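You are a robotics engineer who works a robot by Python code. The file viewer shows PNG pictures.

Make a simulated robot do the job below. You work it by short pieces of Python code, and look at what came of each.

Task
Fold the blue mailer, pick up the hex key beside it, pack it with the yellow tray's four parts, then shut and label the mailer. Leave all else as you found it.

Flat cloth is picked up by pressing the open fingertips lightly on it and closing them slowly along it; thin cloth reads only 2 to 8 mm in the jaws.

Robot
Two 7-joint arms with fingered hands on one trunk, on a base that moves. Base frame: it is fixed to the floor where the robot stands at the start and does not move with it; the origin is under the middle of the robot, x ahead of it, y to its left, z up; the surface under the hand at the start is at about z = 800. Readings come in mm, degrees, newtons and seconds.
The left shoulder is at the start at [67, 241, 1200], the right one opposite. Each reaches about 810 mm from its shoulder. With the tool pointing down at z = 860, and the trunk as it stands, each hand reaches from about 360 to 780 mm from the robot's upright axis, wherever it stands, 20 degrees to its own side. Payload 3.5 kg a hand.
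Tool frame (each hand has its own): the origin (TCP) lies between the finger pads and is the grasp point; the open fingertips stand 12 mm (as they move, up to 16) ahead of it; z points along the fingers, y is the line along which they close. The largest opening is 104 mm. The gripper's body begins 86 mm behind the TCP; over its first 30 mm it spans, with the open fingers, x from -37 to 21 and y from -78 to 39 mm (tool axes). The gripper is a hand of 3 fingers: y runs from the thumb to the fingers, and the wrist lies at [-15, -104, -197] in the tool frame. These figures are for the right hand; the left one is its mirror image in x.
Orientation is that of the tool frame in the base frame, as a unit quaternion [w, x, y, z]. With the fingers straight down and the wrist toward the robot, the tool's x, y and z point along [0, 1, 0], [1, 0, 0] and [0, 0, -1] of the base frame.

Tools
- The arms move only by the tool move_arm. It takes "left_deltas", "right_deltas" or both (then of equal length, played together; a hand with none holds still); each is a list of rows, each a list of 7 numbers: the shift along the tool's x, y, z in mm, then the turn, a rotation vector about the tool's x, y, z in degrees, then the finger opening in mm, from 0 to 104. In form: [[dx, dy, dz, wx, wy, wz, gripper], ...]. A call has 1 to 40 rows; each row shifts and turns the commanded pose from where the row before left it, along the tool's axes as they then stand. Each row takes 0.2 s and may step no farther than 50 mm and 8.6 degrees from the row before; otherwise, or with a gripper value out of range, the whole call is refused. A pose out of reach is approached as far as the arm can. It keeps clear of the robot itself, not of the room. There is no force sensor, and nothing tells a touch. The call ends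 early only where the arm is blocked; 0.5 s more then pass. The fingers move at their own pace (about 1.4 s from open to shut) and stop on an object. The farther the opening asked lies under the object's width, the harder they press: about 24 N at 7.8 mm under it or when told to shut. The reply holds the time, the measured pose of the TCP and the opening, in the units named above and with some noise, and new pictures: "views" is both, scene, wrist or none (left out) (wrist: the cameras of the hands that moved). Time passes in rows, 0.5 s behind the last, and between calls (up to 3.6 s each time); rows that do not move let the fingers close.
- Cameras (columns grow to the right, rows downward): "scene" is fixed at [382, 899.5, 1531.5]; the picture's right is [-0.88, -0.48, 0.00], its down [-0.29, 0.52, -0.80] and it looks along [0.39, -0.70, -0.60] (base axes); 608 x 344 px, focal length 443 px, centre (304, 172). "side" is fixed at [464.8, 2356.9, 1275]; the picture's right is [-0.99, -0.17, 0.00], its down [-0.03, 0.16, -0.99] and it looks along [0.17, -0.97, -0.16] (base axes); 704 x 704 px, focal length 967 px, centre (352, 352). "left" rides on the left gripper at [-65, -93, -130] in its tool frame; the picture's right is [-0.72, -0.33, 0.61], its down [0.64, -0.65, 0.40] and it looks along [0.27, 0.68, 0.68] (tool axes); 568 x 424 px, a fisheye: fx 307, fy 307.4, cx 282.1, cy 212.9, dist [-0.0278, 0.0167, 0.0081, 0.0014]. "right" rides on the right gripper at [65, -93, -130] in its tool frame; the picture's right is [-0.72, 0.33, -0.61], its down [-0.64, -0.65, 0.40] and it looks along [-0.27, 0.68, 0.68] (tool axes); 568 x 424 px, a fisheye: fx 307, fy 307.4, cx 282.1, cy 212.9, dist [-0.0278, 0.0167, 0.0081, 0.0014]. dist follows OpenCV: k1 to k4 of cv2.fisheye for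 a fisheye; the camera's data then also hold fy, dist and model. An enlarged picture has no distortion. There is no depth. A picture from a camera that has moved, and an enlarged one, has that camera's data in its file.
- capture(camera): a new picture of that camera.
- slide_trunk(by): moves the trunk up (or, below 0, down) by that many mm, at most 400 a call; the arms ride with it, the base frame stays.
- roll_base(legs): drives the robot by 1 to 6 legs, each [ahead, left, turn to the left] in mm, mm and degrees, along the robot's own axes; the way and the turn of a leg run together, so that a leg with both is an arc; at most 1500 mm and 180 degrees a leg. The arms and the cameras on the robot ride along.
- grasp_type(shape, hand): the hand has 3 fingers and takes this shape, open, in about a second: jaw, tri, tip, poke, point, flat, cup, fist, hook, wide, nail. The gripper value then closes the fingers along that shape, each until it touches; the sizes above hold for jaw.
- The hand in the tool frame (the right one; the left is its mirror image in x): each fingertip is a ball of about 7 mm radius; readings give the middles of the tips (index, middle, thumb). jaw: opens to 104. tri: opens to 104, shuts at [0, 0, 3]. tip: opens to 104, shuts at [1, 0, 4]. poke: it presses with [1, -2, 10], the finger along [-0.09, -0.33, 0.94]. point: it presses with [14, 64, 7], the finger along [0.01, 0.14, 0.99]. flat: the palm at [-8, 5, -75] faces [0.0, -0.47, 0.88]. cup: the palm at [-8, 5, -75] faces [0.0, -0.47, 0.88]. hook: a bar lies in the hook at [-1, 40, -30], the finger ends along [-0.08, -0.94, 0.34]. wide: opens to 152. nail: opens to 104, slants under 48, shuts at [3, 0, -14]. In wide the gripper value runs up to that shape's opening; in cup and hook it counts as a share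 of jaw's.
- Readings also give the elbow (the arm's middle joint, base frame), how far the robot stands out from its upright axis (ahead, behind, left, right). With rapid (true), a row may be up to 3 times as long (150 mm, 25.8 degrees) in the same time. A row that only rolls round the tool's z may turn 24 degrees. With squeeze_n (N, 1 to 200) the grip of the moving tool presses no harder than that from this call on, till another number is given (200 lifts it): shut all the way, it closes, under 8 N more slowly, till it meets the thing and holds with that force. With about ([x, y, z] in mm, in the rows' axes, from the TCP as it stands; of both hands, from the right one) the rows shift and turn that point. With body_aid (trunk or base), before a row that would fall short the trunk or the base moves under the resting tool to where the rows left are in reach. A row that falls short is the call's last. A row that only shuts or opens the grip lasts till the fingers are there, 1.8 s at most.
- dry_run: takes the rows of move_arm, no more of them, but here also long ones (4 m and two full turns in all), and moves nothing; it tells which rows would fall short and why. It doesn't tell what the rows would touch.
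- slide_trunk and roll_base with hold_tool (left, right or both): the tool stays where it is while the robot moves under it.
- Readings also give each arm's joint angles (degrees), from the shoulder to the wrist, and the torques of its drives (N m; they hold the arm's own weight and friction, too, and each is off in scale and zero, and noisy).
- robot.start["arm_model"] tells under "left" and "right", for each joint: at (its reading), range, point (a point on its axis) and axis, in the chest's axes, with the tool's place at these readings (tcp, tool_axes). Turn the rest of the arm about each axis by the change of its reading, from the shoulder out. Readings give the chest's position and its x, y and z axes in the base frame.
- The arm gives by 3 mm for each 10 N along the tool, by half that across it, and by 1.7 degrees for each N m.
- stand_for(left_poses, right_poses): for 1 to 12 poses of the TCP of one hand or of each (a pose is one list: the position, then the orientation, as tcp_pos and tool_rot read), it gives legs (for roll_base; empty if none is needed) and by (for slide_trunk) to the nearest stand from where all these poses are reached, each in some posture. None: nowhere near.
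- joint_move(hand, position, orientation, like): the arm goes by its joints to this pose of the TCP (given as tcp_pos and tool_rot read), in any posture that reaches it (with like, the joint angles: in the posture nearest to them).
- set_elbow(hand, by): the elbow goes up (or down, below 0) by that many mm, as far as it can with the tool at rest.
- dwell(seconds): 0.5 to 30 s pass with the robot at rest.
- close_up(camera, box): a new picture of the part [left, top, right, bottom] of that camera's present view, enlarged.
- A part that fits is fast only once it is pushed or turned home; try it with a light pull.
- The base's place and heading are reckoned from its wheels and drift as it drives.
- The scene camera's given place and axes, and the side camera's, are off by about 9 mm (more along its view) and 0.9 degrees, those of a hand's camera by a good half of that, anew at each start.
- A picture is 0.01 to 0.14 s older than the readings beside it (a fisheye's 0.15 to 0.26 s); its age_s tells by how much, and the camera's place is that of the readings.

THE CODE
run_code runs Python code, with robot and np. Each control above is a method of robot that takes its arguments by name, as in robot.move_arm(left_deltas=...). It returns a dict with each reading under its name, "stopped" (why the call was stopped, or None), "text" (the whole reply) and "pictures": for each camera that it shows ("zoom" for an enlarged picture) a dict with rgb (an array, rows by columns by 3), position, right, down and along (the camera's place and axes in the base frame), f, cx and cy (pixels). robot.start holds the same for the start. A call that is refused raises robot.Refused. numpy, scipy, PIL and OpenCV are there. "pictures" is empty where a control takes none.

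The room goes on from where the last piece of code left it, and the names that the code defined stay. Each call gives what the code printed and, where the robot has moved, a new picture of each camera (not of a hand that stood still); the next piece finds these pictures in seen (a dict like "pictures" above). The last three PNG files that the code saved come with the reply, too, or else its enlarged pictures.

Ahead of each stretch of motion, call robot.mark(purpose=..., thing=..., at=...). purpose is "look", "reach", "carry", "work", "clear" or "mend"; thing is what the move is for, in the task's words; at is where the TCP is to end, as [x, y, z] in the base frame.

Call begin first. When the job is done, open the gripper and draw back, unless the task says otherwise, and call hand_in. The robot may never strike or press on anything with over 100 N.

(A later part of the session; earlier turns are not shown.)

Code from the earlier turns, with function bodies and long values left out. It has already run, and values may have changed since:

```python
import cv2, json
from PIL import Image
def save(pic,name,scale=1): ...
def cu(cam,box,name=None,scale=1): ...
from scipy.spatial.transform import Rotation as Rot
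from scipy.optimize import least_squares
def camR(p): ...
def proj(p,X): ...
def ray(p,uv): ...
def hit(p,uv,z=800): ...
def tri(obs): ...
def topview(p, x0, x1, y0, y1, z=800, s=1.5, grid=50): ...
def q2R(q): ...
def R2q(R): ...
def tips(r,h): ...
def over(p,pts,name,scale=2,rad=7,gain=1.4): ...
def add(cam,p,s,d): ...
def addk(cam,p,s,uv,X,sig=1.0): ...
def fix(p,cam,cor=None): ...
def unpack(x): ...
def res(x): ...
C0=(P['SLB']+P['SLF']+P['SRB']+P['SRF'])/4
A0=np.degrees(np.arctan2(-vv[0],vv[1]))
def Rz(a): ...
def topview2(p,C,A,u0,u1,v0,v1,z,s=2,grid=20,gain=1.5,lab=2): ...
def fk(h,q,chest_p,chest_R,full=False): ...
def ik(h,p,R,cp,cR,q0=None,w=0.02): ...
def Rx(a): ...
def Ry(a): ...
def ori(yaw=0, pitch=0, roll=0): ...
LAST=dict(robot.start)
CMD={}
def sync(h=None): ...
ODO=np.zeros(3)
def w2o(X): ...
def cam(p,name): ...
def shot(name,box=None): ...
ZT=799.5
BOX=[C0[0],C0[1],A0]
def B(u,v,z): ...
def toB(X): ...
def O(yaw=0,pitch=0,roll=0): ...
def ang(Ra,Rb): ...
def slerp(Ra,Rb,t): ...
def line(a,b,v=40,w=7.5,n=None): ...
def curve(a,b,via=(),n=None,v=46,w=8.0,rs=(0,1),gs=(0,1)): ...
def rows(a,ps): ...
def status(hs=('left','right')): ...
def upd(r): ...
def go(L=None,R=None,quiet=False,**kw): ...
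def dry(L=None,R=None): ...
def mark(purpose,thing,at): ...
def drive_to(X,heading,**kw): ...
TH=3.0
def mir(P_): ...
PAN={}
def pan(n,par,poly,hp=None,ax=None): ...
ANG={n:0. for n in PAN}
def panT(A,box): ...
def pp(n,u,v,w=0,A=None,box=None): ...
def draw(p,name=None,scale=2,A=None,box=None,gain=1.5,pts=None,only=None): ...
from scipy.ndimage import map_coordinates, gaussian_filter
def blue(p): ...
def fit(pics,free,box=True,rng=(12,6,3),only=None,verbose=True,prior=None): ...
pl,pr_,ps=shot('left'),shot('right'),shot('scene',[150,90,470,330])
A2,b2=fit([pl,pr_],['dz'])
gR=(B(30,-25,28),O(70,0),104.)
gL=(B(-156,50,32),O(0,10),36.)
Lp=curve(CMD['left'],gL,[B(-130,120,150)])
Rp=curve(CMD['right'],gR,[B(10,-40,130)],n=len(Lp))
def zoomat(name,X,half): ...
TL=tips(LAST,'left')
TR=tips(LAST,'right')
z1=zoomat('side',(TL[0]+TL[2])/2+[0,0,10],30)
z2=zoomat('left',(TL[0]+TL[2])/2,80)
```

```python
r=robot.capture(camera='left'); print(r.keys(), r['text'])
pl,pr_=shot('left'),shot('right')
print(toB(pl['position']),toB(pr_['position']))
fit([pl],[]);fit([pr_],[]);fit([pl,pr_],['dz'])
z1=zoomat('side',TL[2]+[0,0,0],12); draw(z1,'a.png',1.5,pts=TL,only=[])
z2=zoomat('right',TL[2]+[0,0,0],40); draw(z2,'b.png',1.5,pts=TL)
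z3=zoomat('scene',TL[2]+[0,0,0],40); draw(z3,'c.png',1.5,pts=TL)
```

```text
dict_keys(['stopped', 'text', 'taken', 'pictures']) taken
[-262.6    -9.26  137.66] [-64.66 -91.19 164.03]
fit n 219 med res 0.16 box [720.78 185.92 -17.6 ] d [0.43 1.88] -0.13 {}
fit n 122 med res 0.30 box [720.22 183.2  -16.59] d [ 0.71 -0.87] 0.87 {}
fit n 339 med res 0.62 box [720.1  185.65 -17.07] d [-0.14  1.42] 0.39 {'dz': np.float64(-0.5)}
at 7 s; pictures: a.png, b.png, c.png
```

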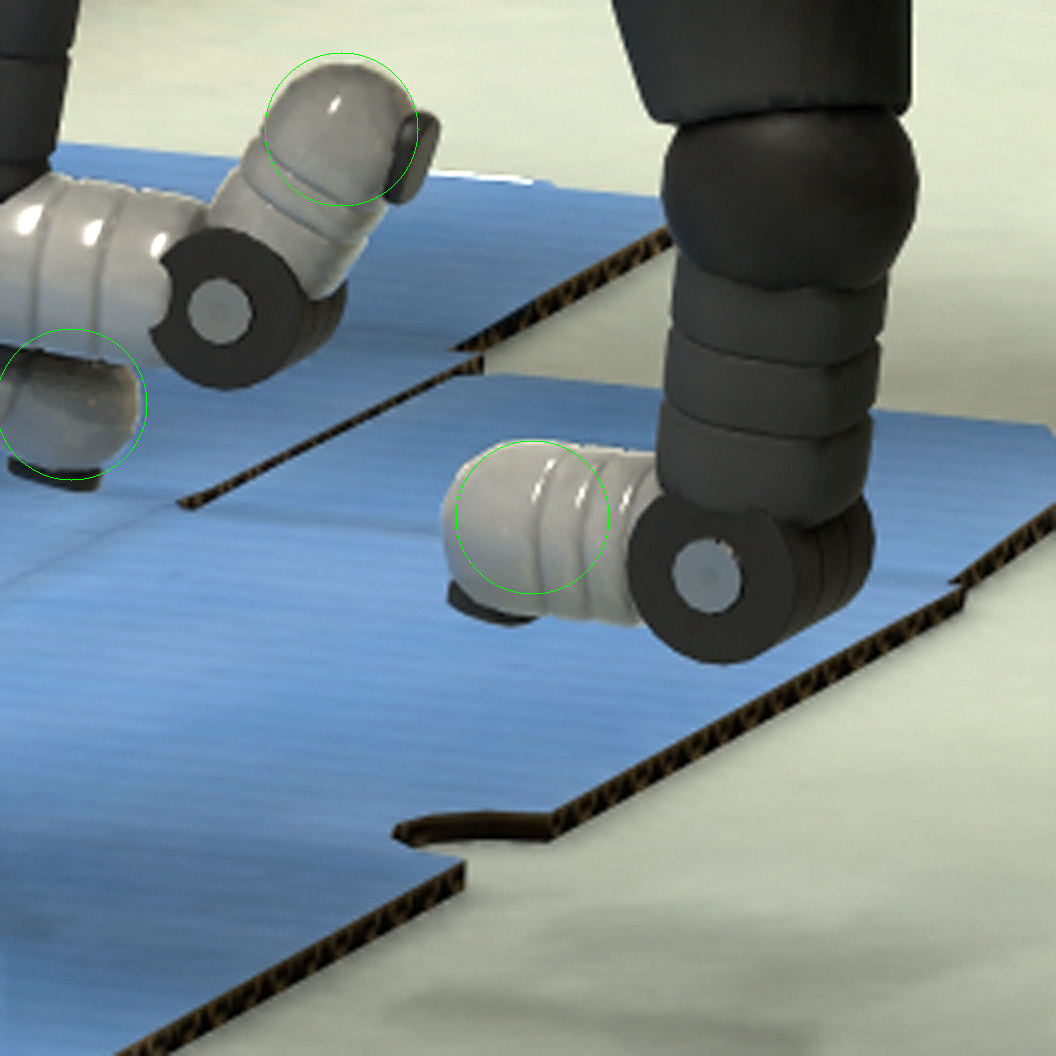

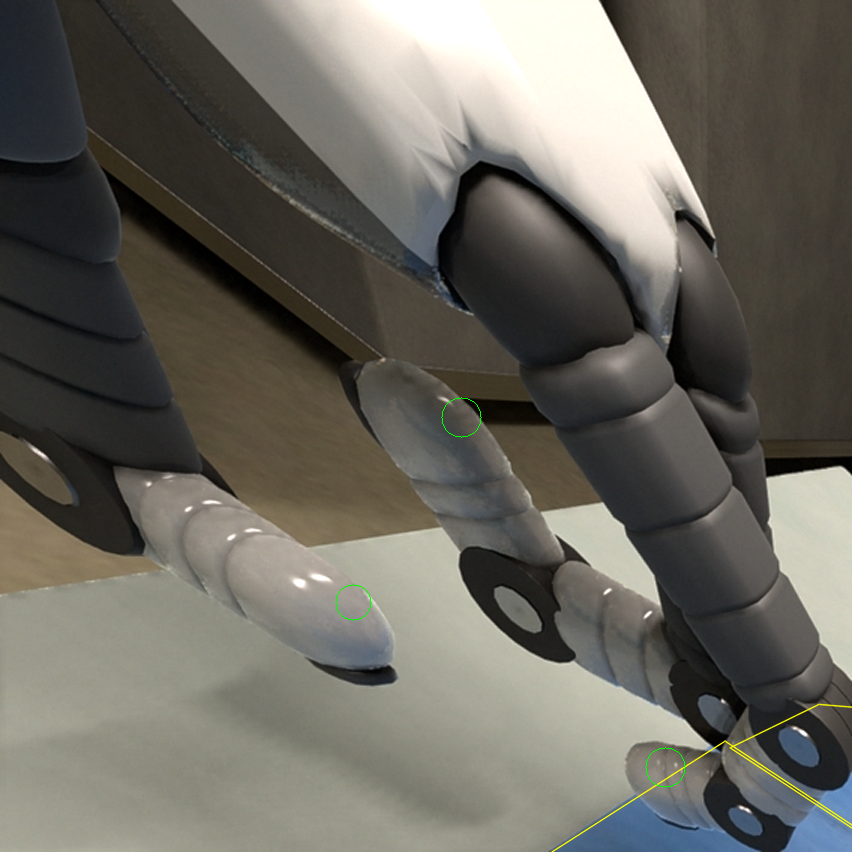

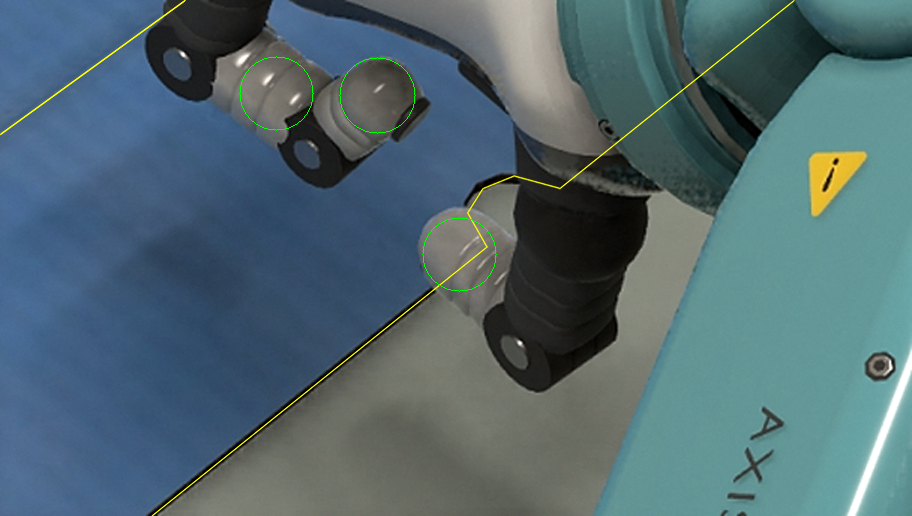

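```python
BOX[:]=[720.3,185.2,-17.46]; sync()
FT={h:np.array(LAST[h+'_fingertips']) for h in('left','right')}
def tp(ft,X,R,g): return (np.asarray(X,float)-R@np.asarray(ft,float),R,float(g))
thL=FT['left'][2].copy()
a=tp(thL,B(-177,50,14),O(0,4),36); b=tp(thL,B(-175,50,8.0),O(0,4),36); c=tp(thL,B(-169.5,50,8.0),O(0,4),36)
Lp=line(CMD['left'],a,n=3)+line(a,b,n=2)+line(b,c,n=2)
r1=(B(30,-25,16),O(70,0),104.); r2=(B(30,-25,8.5),O(70,0),104.)
Rp=line(CMD['right'],r1,n=2)+line(r1,r2,n=2)
mark('work','blue mailer front wall',c[0])
go(Lp,Rp)
TL=tips(LAST,'left');TR=tips(LAST,'right')
z1=zoomat('side',TL[2],14); draw(z1,'a.png',1.4,pts=TL)
z2=zoomat('left',TL[2],60); draw(z2,'b.png',1.5,pts=TL)
z3=zoomat('side',TR.mean(0),30); draw(z3,'c.png',1.4,pts=TR)
```

```text
left tcp [-145.17   52.25   -4.7 ] dev [-0.96  1.35  2.07] rot 0.6 w 35.9 nail tipsB [[-121.3, 50.4, 11.4], [-152.8, 61.6, 41.5], [-172.7, 50.4, 8.5]]
   q [22.9, 18.6, -58.5, 117.4, -13.1, -88.4, 60.1] tq [8.91, -1.71, 1.65, 5.51, -0.58, 0.49, 0.12] elb [-388.  312.  125.] ft [[-1.8, 25.1, -14.2], [9.2, -4.1, -46.7], [-2.0, -26.4, -15.3]]
right tcp [ 31.52 -26.57  13.1 ] dev [ 1.52 -1.57  4.6 ] rot 1.5 w 103.4 jaw tipsB [[45.6, 29.7, 11.3], [62.0, 24.8, 11.1], [11.0, -83.0, 9.4]]
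   q [55.5, 5.2, -40.6, 55.8, 58.4, -65.0, -46.6] tq [7.8, 0.22, 0.29, 0.65, -0.45, 0.01, 0.21] elb [-246. -252.  217.] ft [[6.3, 57.6, 3.0], [-10.8, 58.7, 3.5], [-0.2, -60.1, 2.3]]
at 9 s; pictures: scene, right, left, side, a.png, b.png, c.png
```

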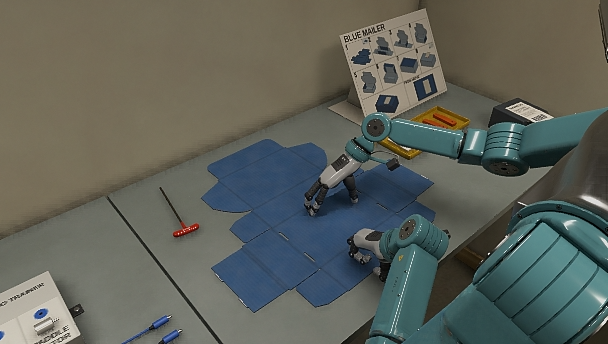

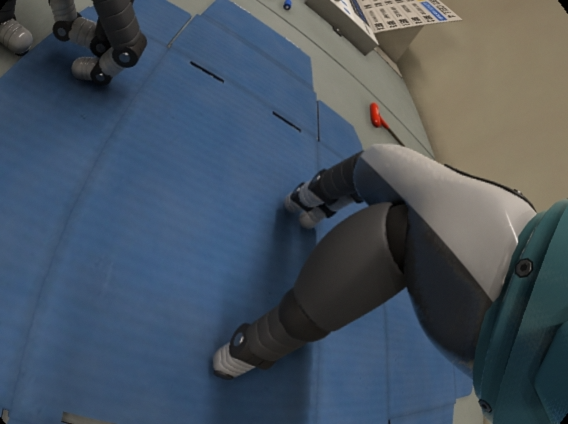

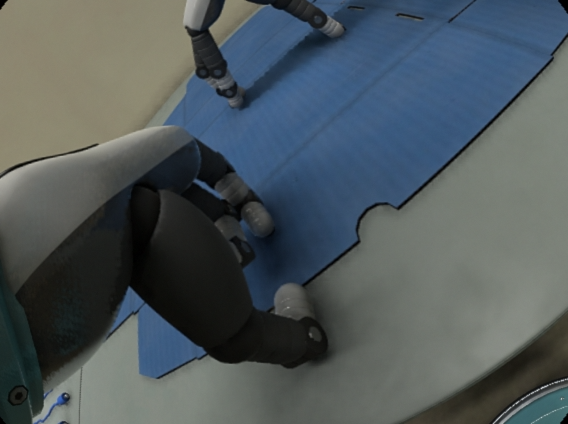

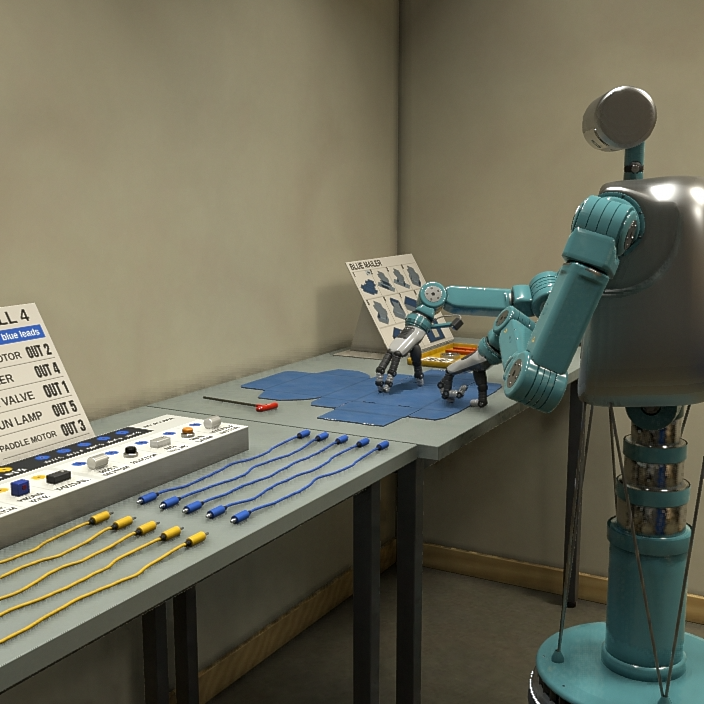

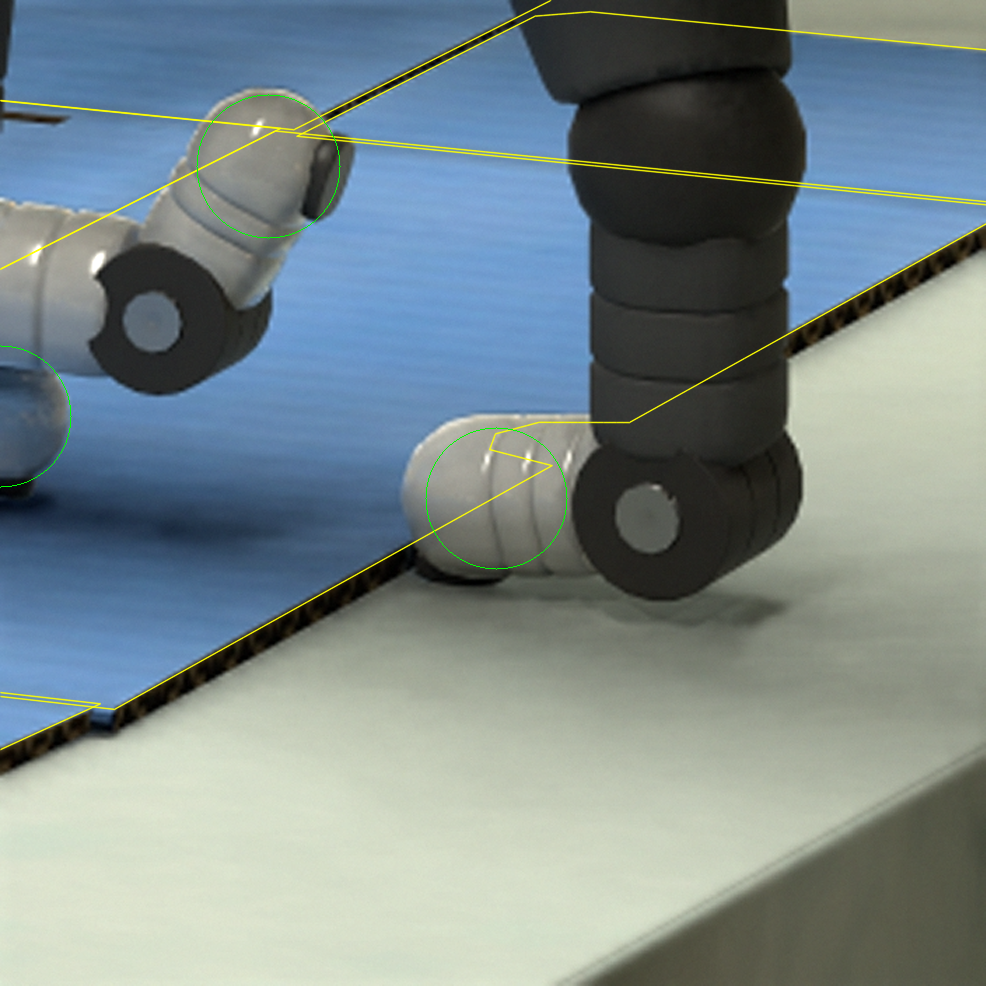

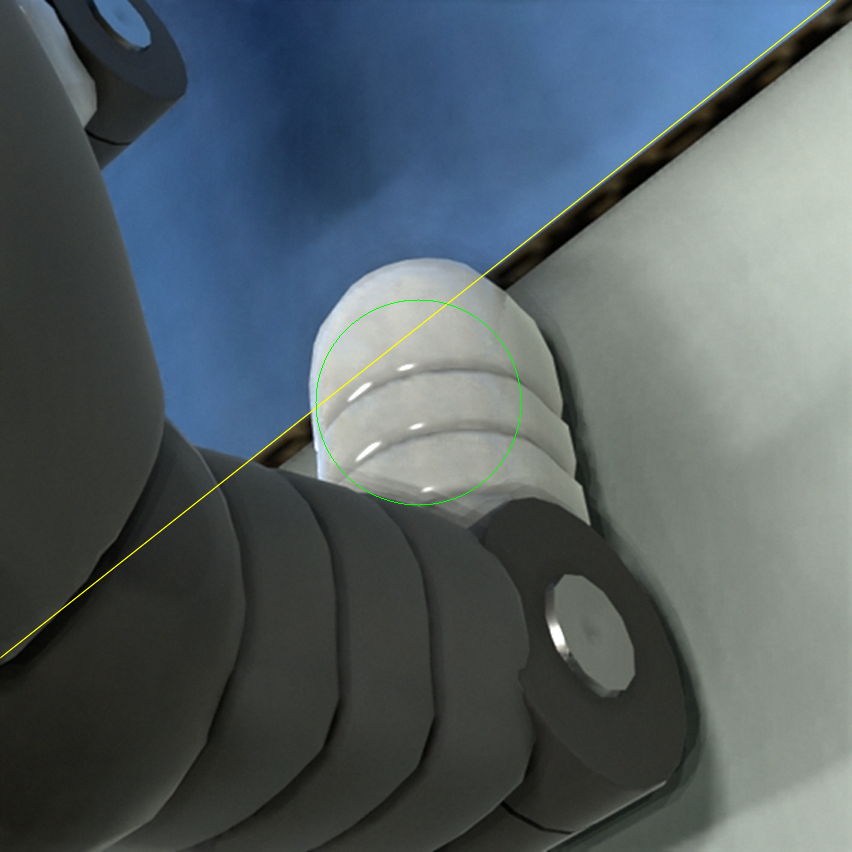

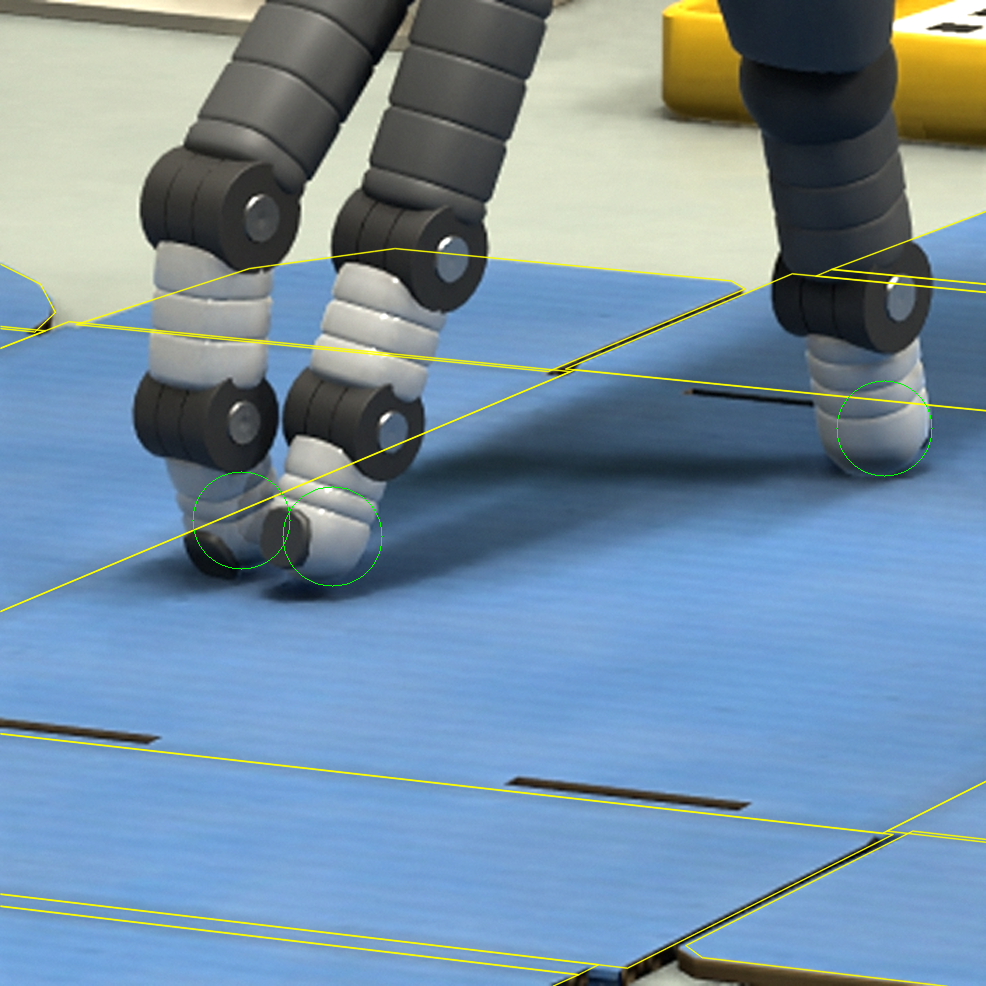

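```python
def chest(r=None):
    r=r or LAST; return np.array(r['chest position']),np.array(r['chest axes']).T
def dF(h,r0,r1,X=None):
    q=np.array(r1[h+'_joint angles']); cp,cR_=chest(r1); P0,R0=fk(h,q,cp,cR_); X=P0 if X is None else X; l=R0.T@(X-P0); J=[]
    for i in range(7):
        d=np.zeros(7); d[i]=0.1; P1,R1=fk(h,q+d,cp,cR_); J.append((P1+R1@l-X)/np.radians(0.1)/1000)
    dt=np.array(r1[h+'_joint torques'])-np.array(r0[h+'_joint torques']); w=np.array([1,1,1,1,3,3,3])
    return np.linalg.lstsq(np.array(J)*w[:,None],dt*w,rcond=None)[0]@Rz(BOX[2])
r0=dict(LAST)
c2=(CMD['left'][0]+Rz(BOX[2])@[4,0,0],CMD['left'][1],36.)
go(line(CMD['left'],c2,n=2))
print('force by hand',dF('left',r0,LAST,tips(LAST,'left')[2]))
TL=tips(LAST,'left')
z1=zoomat('side',TL[2],14); draw(z1,'a.png',1.4,pts=TL)
z2=zoomat('left',TL[2],60); draw(z2,'b.png',1.5,pts=TL)
```

```text
left tcp [-142.31   51.16   -4.2 ] dev [-2.1   0.26  2.57] rot 0.6 w 35.9 nail tipsB [[-118.4, 49.3, 11.9], [-150.0, 60.5, 42.0], [-169.9, 48.8, 9.1]]
   q [23.2, 18.5, -58.1, 116.9, -12.6, -88.2, 59.9] tq [10.02, -0.3, 2.33, 4.95, -0.98, 1.04, 0.2] elb [-386.  312.  123.] ft [[-1.8, 25.1, -14.2], [9.2, -4.1, -46.7], [-2.5, -26.5, -15.4]]
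force by hand [ 5.08 -1.04 -3.06]
at 9 s; pictures: scene, right, left, side, a.png, b.png
```

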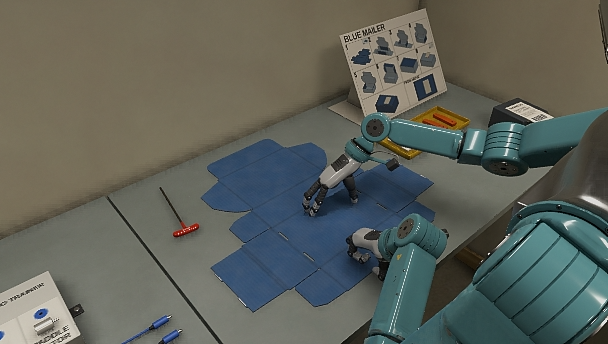

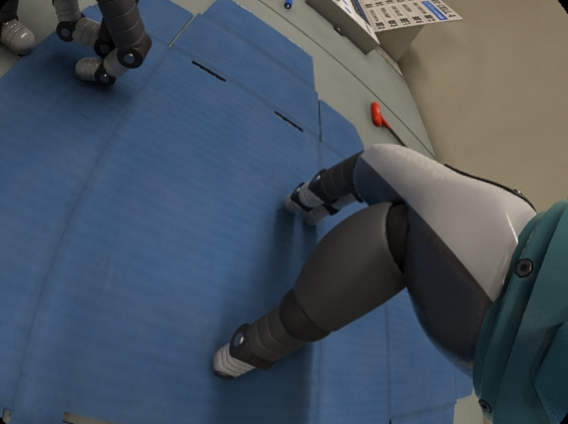

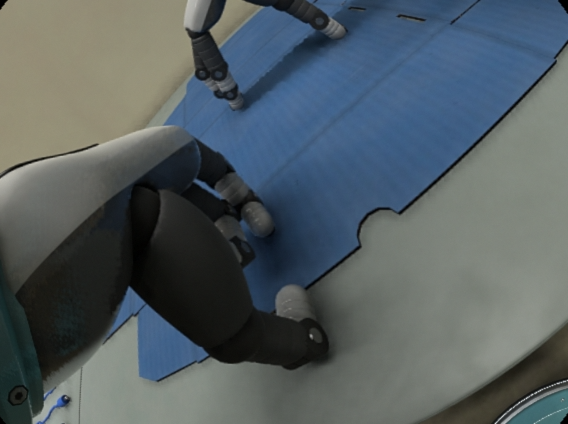

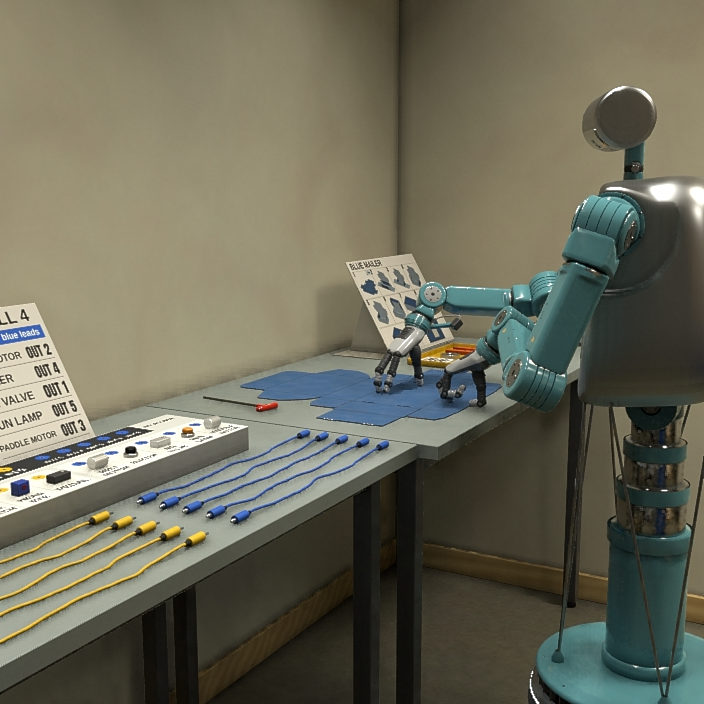

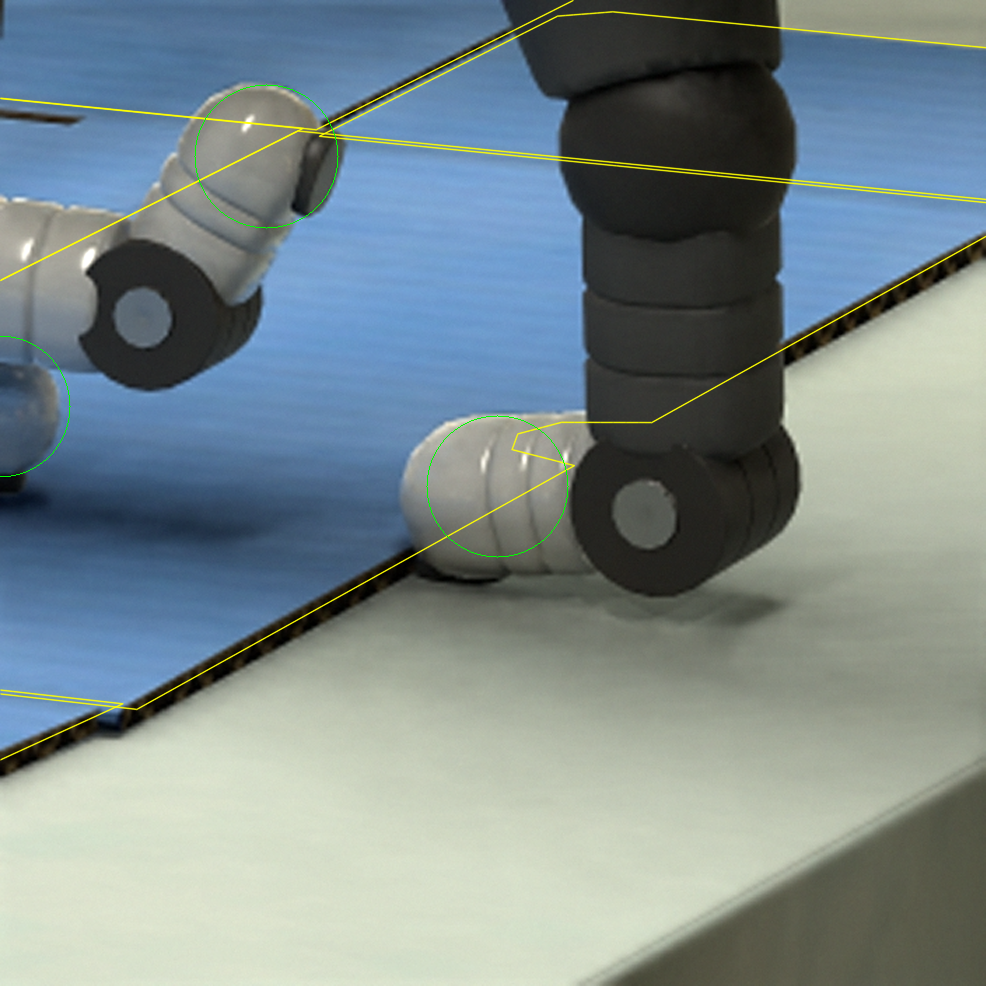

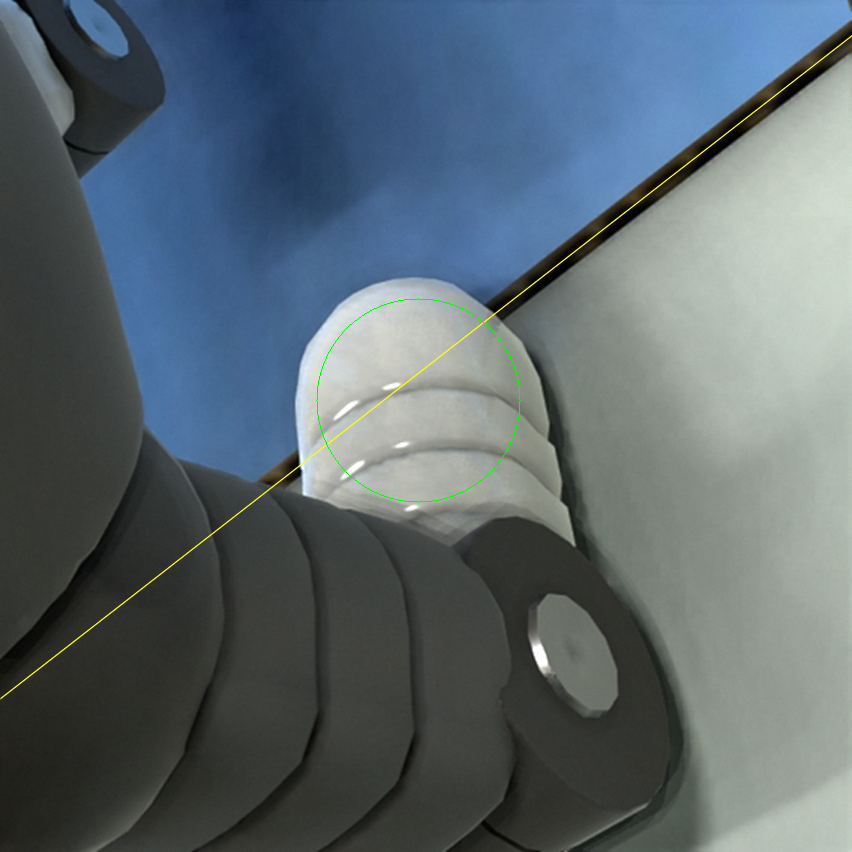

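```python
def rotp(pose,c,axis,deg,odeg=None,ft=None,dr=0):
    # turn the point ft of the tool about the line (c,axis) by deg; the tool itself by odeg
    odeg=deg if odeg is None else odeg; ft=np.zeros(3) if ft is None else ft
    X=pose[0]+pose[1]@ft; d=X-c; dp=d-axis*(d@axis); d=d+dr*dp/np.linalg.norm(dp)
    X2=c+Rot.from_rotvec(axis*np.radians(deg)).apply(d); R2=Rot.from_rotvec(axis*np.radians(odeg)).as_matrix()@pose[1]
    return (X2-R2@ft,R2,pose[2])
def U(): return Rz(BOX[2])[:,0]
def V(): return Rz(BOX[2])[:,1]
nailL=np.array([-2.5,-21.0,-8.0])
p0=CMD['left']; hc=B(-79.5,0,1.5)
Lp=[rotp(p0,hc,V(),a,a*0.5,nailL,dr=-min(1.0,a/4)) for a in (2,5,9,14,20)]
mark('work','blue mailer front wall',Lp[-1][0])
r0=dict(LAST); go(Lp)
TL=tips(LAST,'left')
z1=zoomat('side',TL[2],30); draw(z1,'a.png',1.4,pts=TL)
```

```text
left tcp [-137.9    49.82   20.4 ] dev [-1.54 -1.08  2.9 ] rot 0.5 w 36.5 nail tipsB [[-111.6, 48.0, 32.1], [-137.4, 59.2, 67.2], [-162.0, 48.0, 37.8]]
   q [29.0, 14.9, -52.5, 116.1, 1.1, -98.3, 54.5] tq [10.23, -1.01, 1.75, 5.16, -0.4, 0.56, 0.09] elb [-352.  292.  130.] ft [[-1.8, 25.1, -14.2], [9.2, -4.1, -46.7], [-2.0, -25.7, -15.0]]
at 11 s; pictures: scene, right, left, side, a.png
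```

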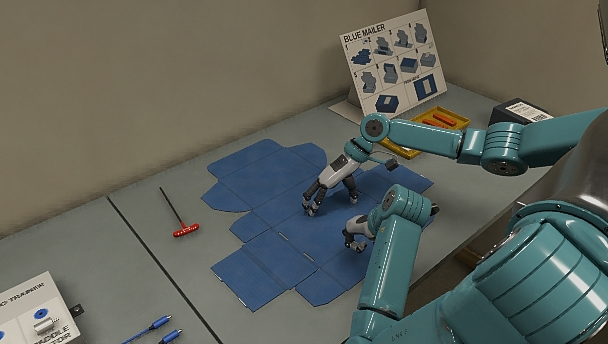

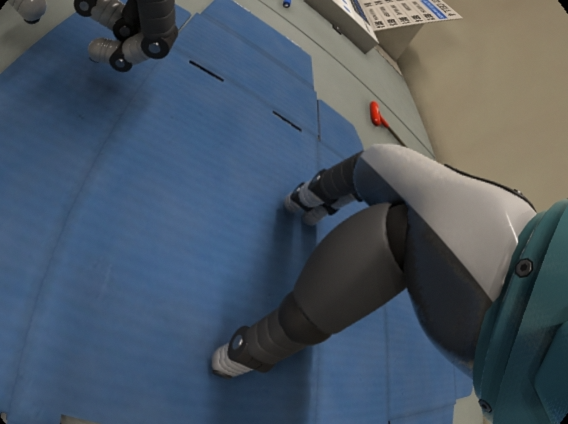

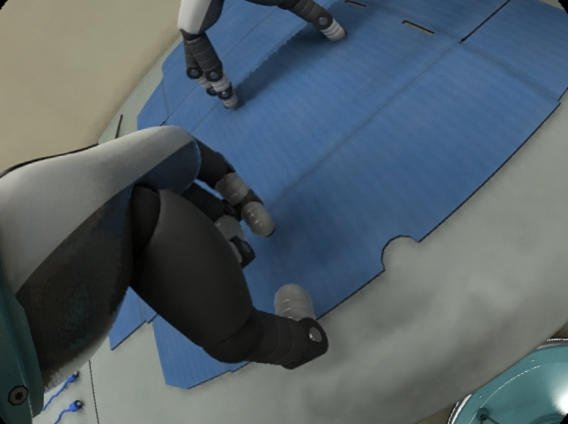

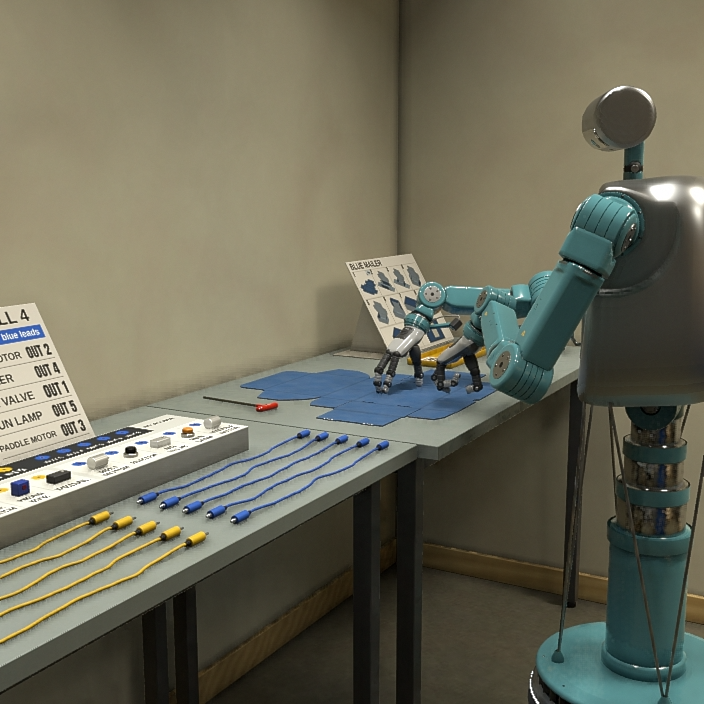

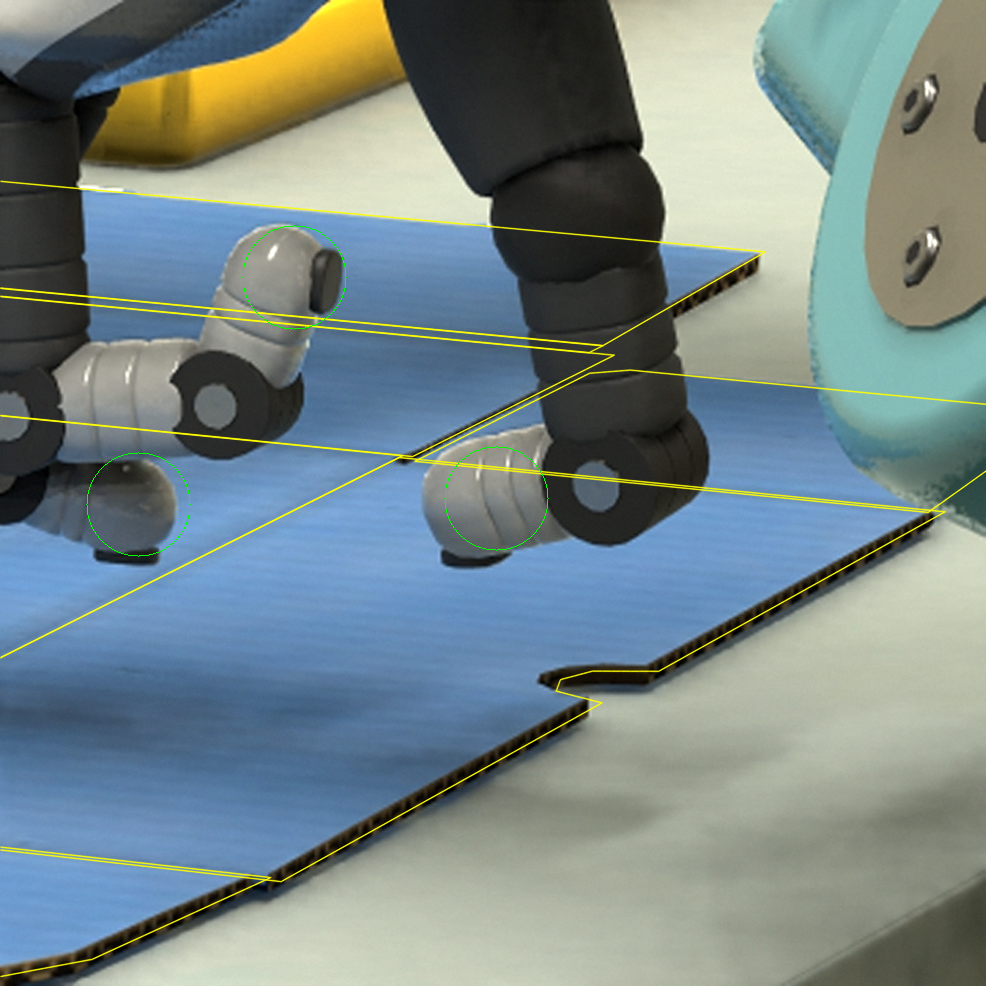

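```python
def ride(r0):
    # carry the commanded poses along with the base
    a=r0['robot x, y, heading']; b=LAST['robot x, y, heading']; R=Rz(b[2]-a[2])
    for h in CMD: CMD[h]=(R@(CMD[h][0]-[a[0],a[1],0])+[b[0],b[1],0],R@CMD[h][1],CMD[h][2])
A2,b2=fit([shot('scene',[150,90,470,330]),shot('left')],['F']); BOX[:]=b2
status(['right'])
r0=dict(LAST)
mark('carry','blue mailer',CMD['right'][0]-U()*80)
upd(robot.roll_base(legs=[[-80,0,0]])); ride(r0)
print(LAST['robot x, y, heading'])
BOX[:2]=(np.array(BOX[:2])+np.array(LAST['robot x, y, heading'][:2])-r0['robot x, y, heading'][:2]).tolist()
ps=shot('scene',[150,90,470,340]); A2,b2=fit([ps],[]); fit([shot('left')],[]);fit([shot('right')],[]); BOX[:]=b2
status()
draw(ps,'a.png')
```

```text
fit n 463 med res 0.31 box [721.81 184.77 -17.68] d [1.57 0.05] -0.22 {'F': np.float64(0.9)}
right tcp [ 32.47 -23.52  12.7 ] dev [3.94 1.41 4.2 ] rot 1.4 w 97.4 jaw tipsB [[46.5, 32.7, 10.7], [63.5, 30.6, 10.9], [11.2, -79.0, 10.2]]
   q [55.7, 4.8, -40.8, 55.2, 58.1, -64.7, -46.4] tq [7.92, 1.51, 0.52, 0.15, -0.4, -1.13, 0.17] elb [-246. -246.  215.] ft [[6.3, 57.6, 3.0], [-10.4, 61.5, 3.1], [0.8, -59.5, 1.4]]
[122.0, 376.0, -17.9]
fit n 132 med res 2.11 box [647.09 201.85 -13.5 ] d [ 2.77 -9.75] 4.18 {}
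fit n 55 med res 0.62 box [644.74 221.57 -17.41] d [-5.46  8.33] 0.28 {}
fit n 80 med res 0.19 box [637.83 196.69 -17.73] d [ -4.49 -17.47] -0.05 {}
left tcp [-138.38   67.51   21.5 ] dev [-2.19 -3.39  4.  ] rot 0.7 w 36.5 nail tipsB [[-112.2, 63.8, 33.2], [-137.3, 76.8, 68.4], [-162.6, 67.3, 38.9]]
   q [28.9, 14.9, -52.5, 116.1, 1.0, -98.3, 54.5] tq [10.62, -2.04, 1.81, 5.13, -0.39, 0.49, 0.11] elb [-336.  325.  134.] ft [[-1.8, 25.1, -14.2], [9.2, -4.1, -46.7], [-2.0, -25.7, -15.0]]
right tcp [ 26.89 -21.15  14.6 ] dev [ 2.2  -5.13  6.1 ] rot 1.6 w 102.5 jaw tipsB [[44.8, 34.0, 13.0], [57.7, 25.6, 12.4], [2.2, -74.4, 10.8]]
   q [55.5, 5.2, -40.6, 55.8, 58.5, -64.9, -46.6] tq [7.85, 0.97, 0.34, -0.03, -0.57, -0.1, 0.17] elb [-267. -228.  216.] ft [[6.3, 57.6, 3.0], [-8.9, 55.2, 3.7], [0.7, -58.8, 2.3]]
at 15 s; pictures: scene, right, left, side, a.png
```

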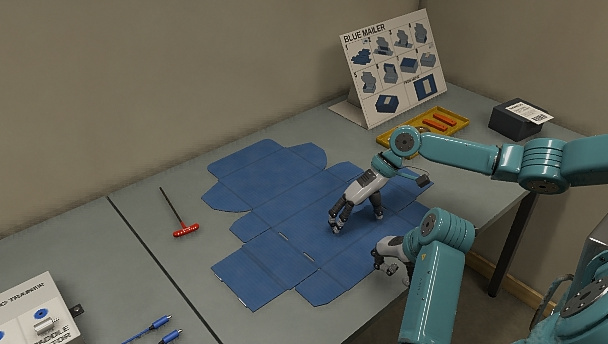

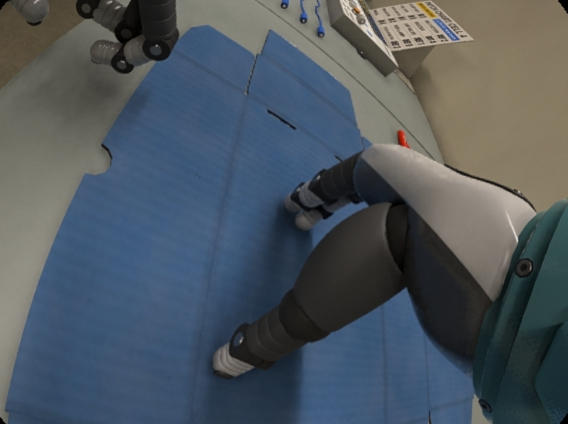

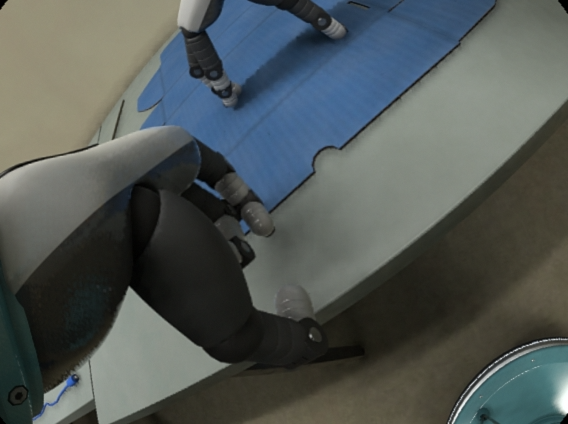

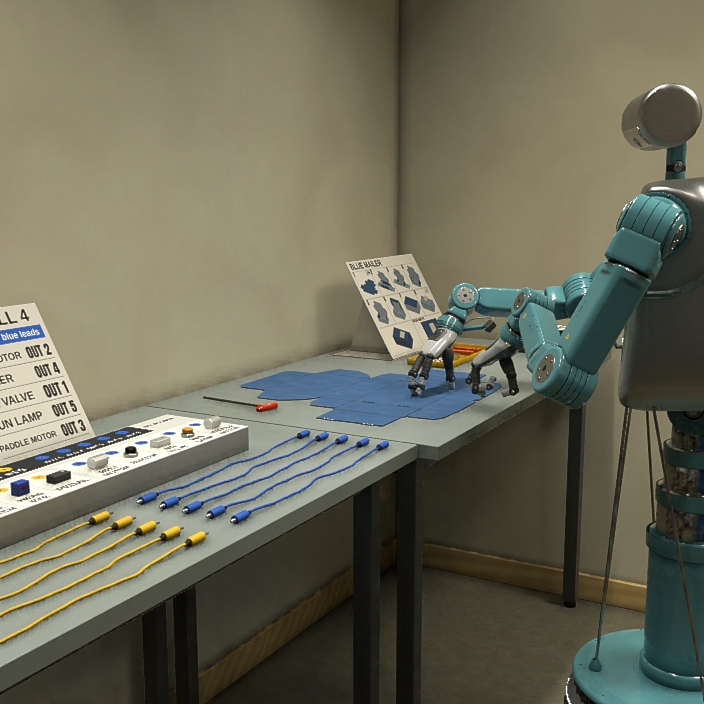

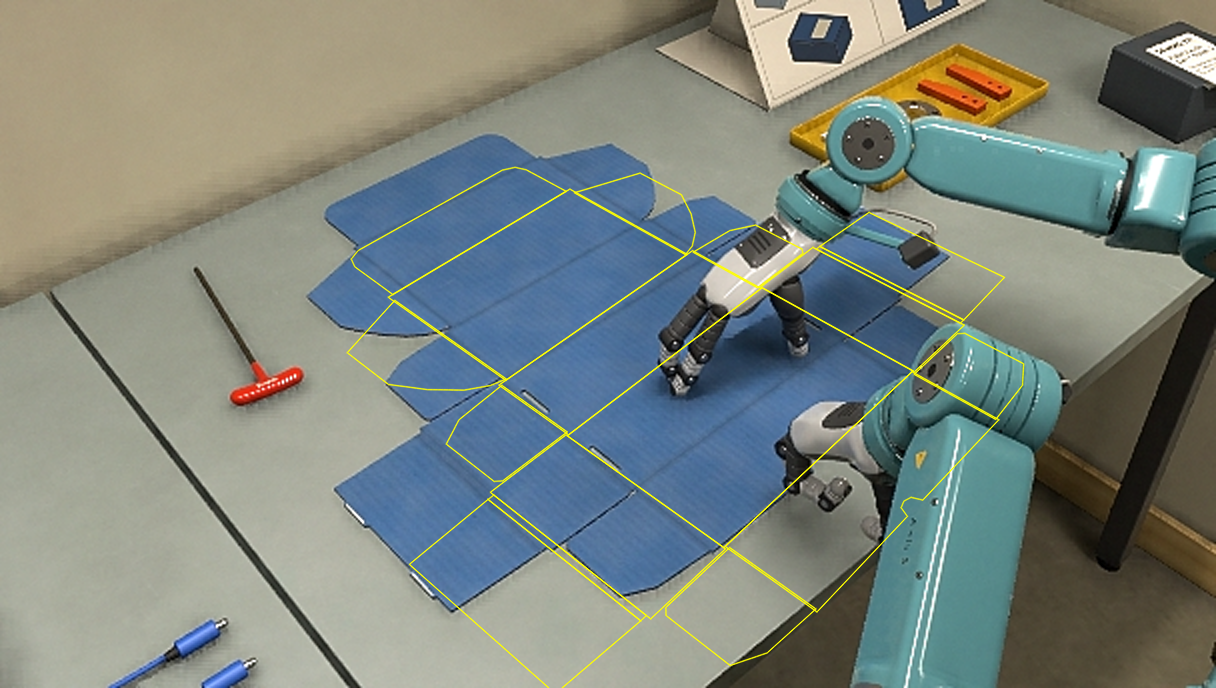

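```python
BOX[:]=[721.81,184.77,-17.68]
A2,b2=fit([ps],[]); fit([shot('left')],[]);fit([shot('right')],[]); BOX[:]=b2
CMD['right']=(np.array(LAST['right_tcp_pos'])-[0,0,4.5],CMD['right'][1],104.); sync('left')
idxR=np.array([6.3,57.6,3.0])
gL=tp([0,106,-28],B(100,258,45),O(0,-20),104); gR=tp(idxR,B(98,-258,30),O(0,-8,-10),104)
print(toB(gR[0]+gR[1]@idxR),toB(gR[0]+gR[1]@np.array([-11.4,58.5,3.8])),toB(gR[0]+gR[1]@np.array([-.4,-59,2.3])))
Rp=curve(CMD['right'],gR,[CMD['right'][0]+[0,0,70],gR[0]+[0,0,40]],rs=(0.1,1)); Lp=curve(CMD['left'],gL,[CMD['left'][0]+[0,0,60],gL[0]+[0,0,40]],n=len(Rp))
d=dry(Lp,Rp)
```

```text
fit n 310 med res 0.20 box [721.19 185.01 -17.7 ] d [-0.66  0.04] -0.02 {}
fit n 113 med res 0.61 box [718.88 182.61 -17.37] d [-2.13 -2.95] 0.31 {}
fit n 129 med res 0.41 box [719.36 181.31 -17.54] d [-1.28 -4.04] 0.14 {}
[  98. -258.   30.] [  98.78 -275.59   32.17] [ -17.37 -261.66   47.83]
dry 12 rows: every row is in reach
left fingertips at the last pose, as now bent (base frame): [[818.0, 422.0, 857.0], [806.0, 438.0, 898.0], [772.0, 437.0, 876.0]]
right fingertips at the last pose, as now bent (base frame): [[734.0, -91.0, 831.0], [726.0, -104.0, 832.0], [622.0, -58.0, 847.0]]
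at 15 s; pictures: scene, side
```

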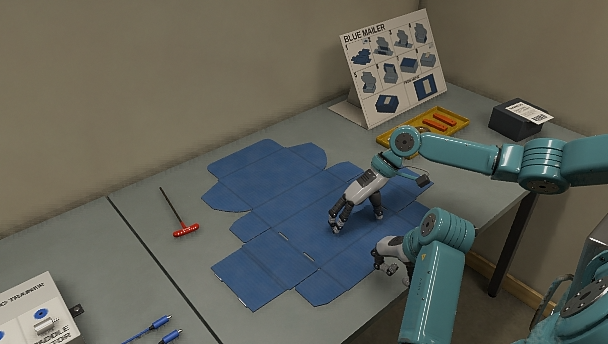

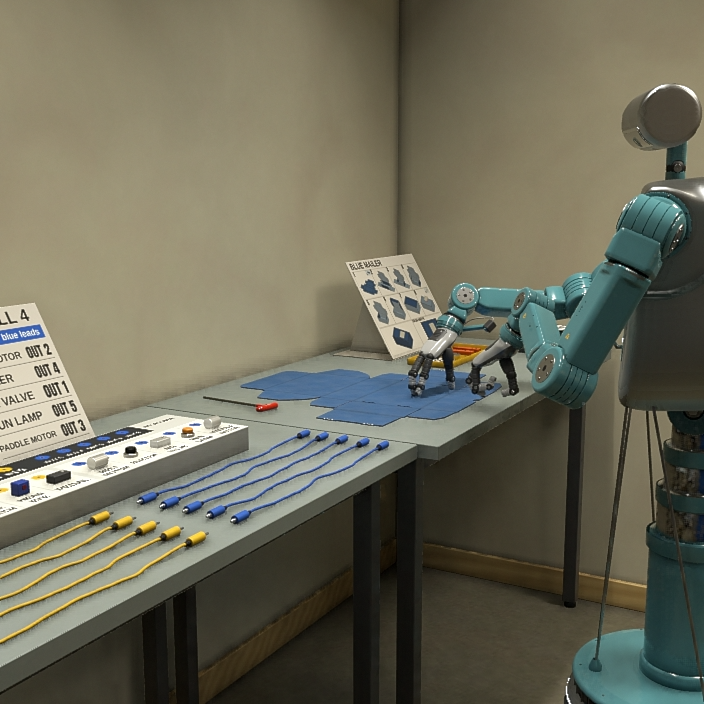

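```python
ODO[:2]+=(Rz(BOX[2])@[-1.0,-3.5,0])[:2]; BOX[:]=[719.1,182.0,-17.6]
gL=tp([0,106,-28],B(100,258,45),O(0,-20),104); gR=tp(idxR,B(98,-258,26),O(0,-8,-14),104)
Rp=curve(CMD['right'],gR,[CMD['right'][0]+[0,0,70],gR[0]+[0,0,40]],rs=(0.1,1)); Lp=curve(CMD['left'],gL,[CMD['left'][0]+[0,0,60],gL[0]+[0,0,40]],n=len(Rp))
mark('reach','blue mailer',gL[0])
go(Lp,Rp,quiet=True)
upd(robot.grasp_type(shape='flat',hand='left')); status()
TL=tips(LAST,'left');TR=tips(LAST,'right')
z1=zoomat('side',TL[0]+[-60,20,90],80); draw(z1,'a.png',1.5,pts=TL,only=[])
z2=zoomat('scene',TL[0]+[-60,20,70],90); draw(z2,'b.png',2,pts=TL)
pl,pr_=shot('left'),shot('right');fit([pl],[]);fit([pr_],[]);
```

```text
left tcp [ -9.36 258.05  53.9 ] dev [-0.18  0.05 -1.04] rot 0.1 w 0.2 flat tipsB [[85.7, 247.7, 41.4], [87.8, 268.9, 31.0], [55.7, 210.5, 78.1]]
   q [60.1, 18.7, -30.3, 57.5, 31.2, -84.2, 13.9] tq [19.26, 2.32, 2.3, 5.22, -0.08, 0.64, 0.13] elb [-317.  324.  243.] ft [[-10.4, 93.6, -20.7], [10.8, 99.2, -11.6], [-47.5, 52.9, -45.0]]
right tcp [  38.98 -261.14   39.2 ] dev [-2.39  0.32  1.02] rot 1.5 w 104.1 jaw tipsB [[95.8, -257.7, 28.1], [98.1, -275.7, 29.9], [-21.0, -259.5, 44.9]]
   q [61.0, 14.1, -36.7, 52.1, 15.6, -70.0, 17.5] tq [15.06, 1.64, 2.57, 3.56, -0.18, 0.42, 0.2] elb [-311. -298.  244.] ft [[6.3, 57.6, 3.0], [-11.6, 60.3, 4.9], [-0.2, -60.3, 1.5]]
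fit n 120 med res 0.48 box [720.76 187.11 -17.86] d [0.04 5.37] -0.26 {}
fit n 99 med res 0.37 box [720.04 183.07 -17.64] d [0.58 1.31] -0.04 {}
at 19 s; pictures: scene, right, left, side, a.png, b.png
```

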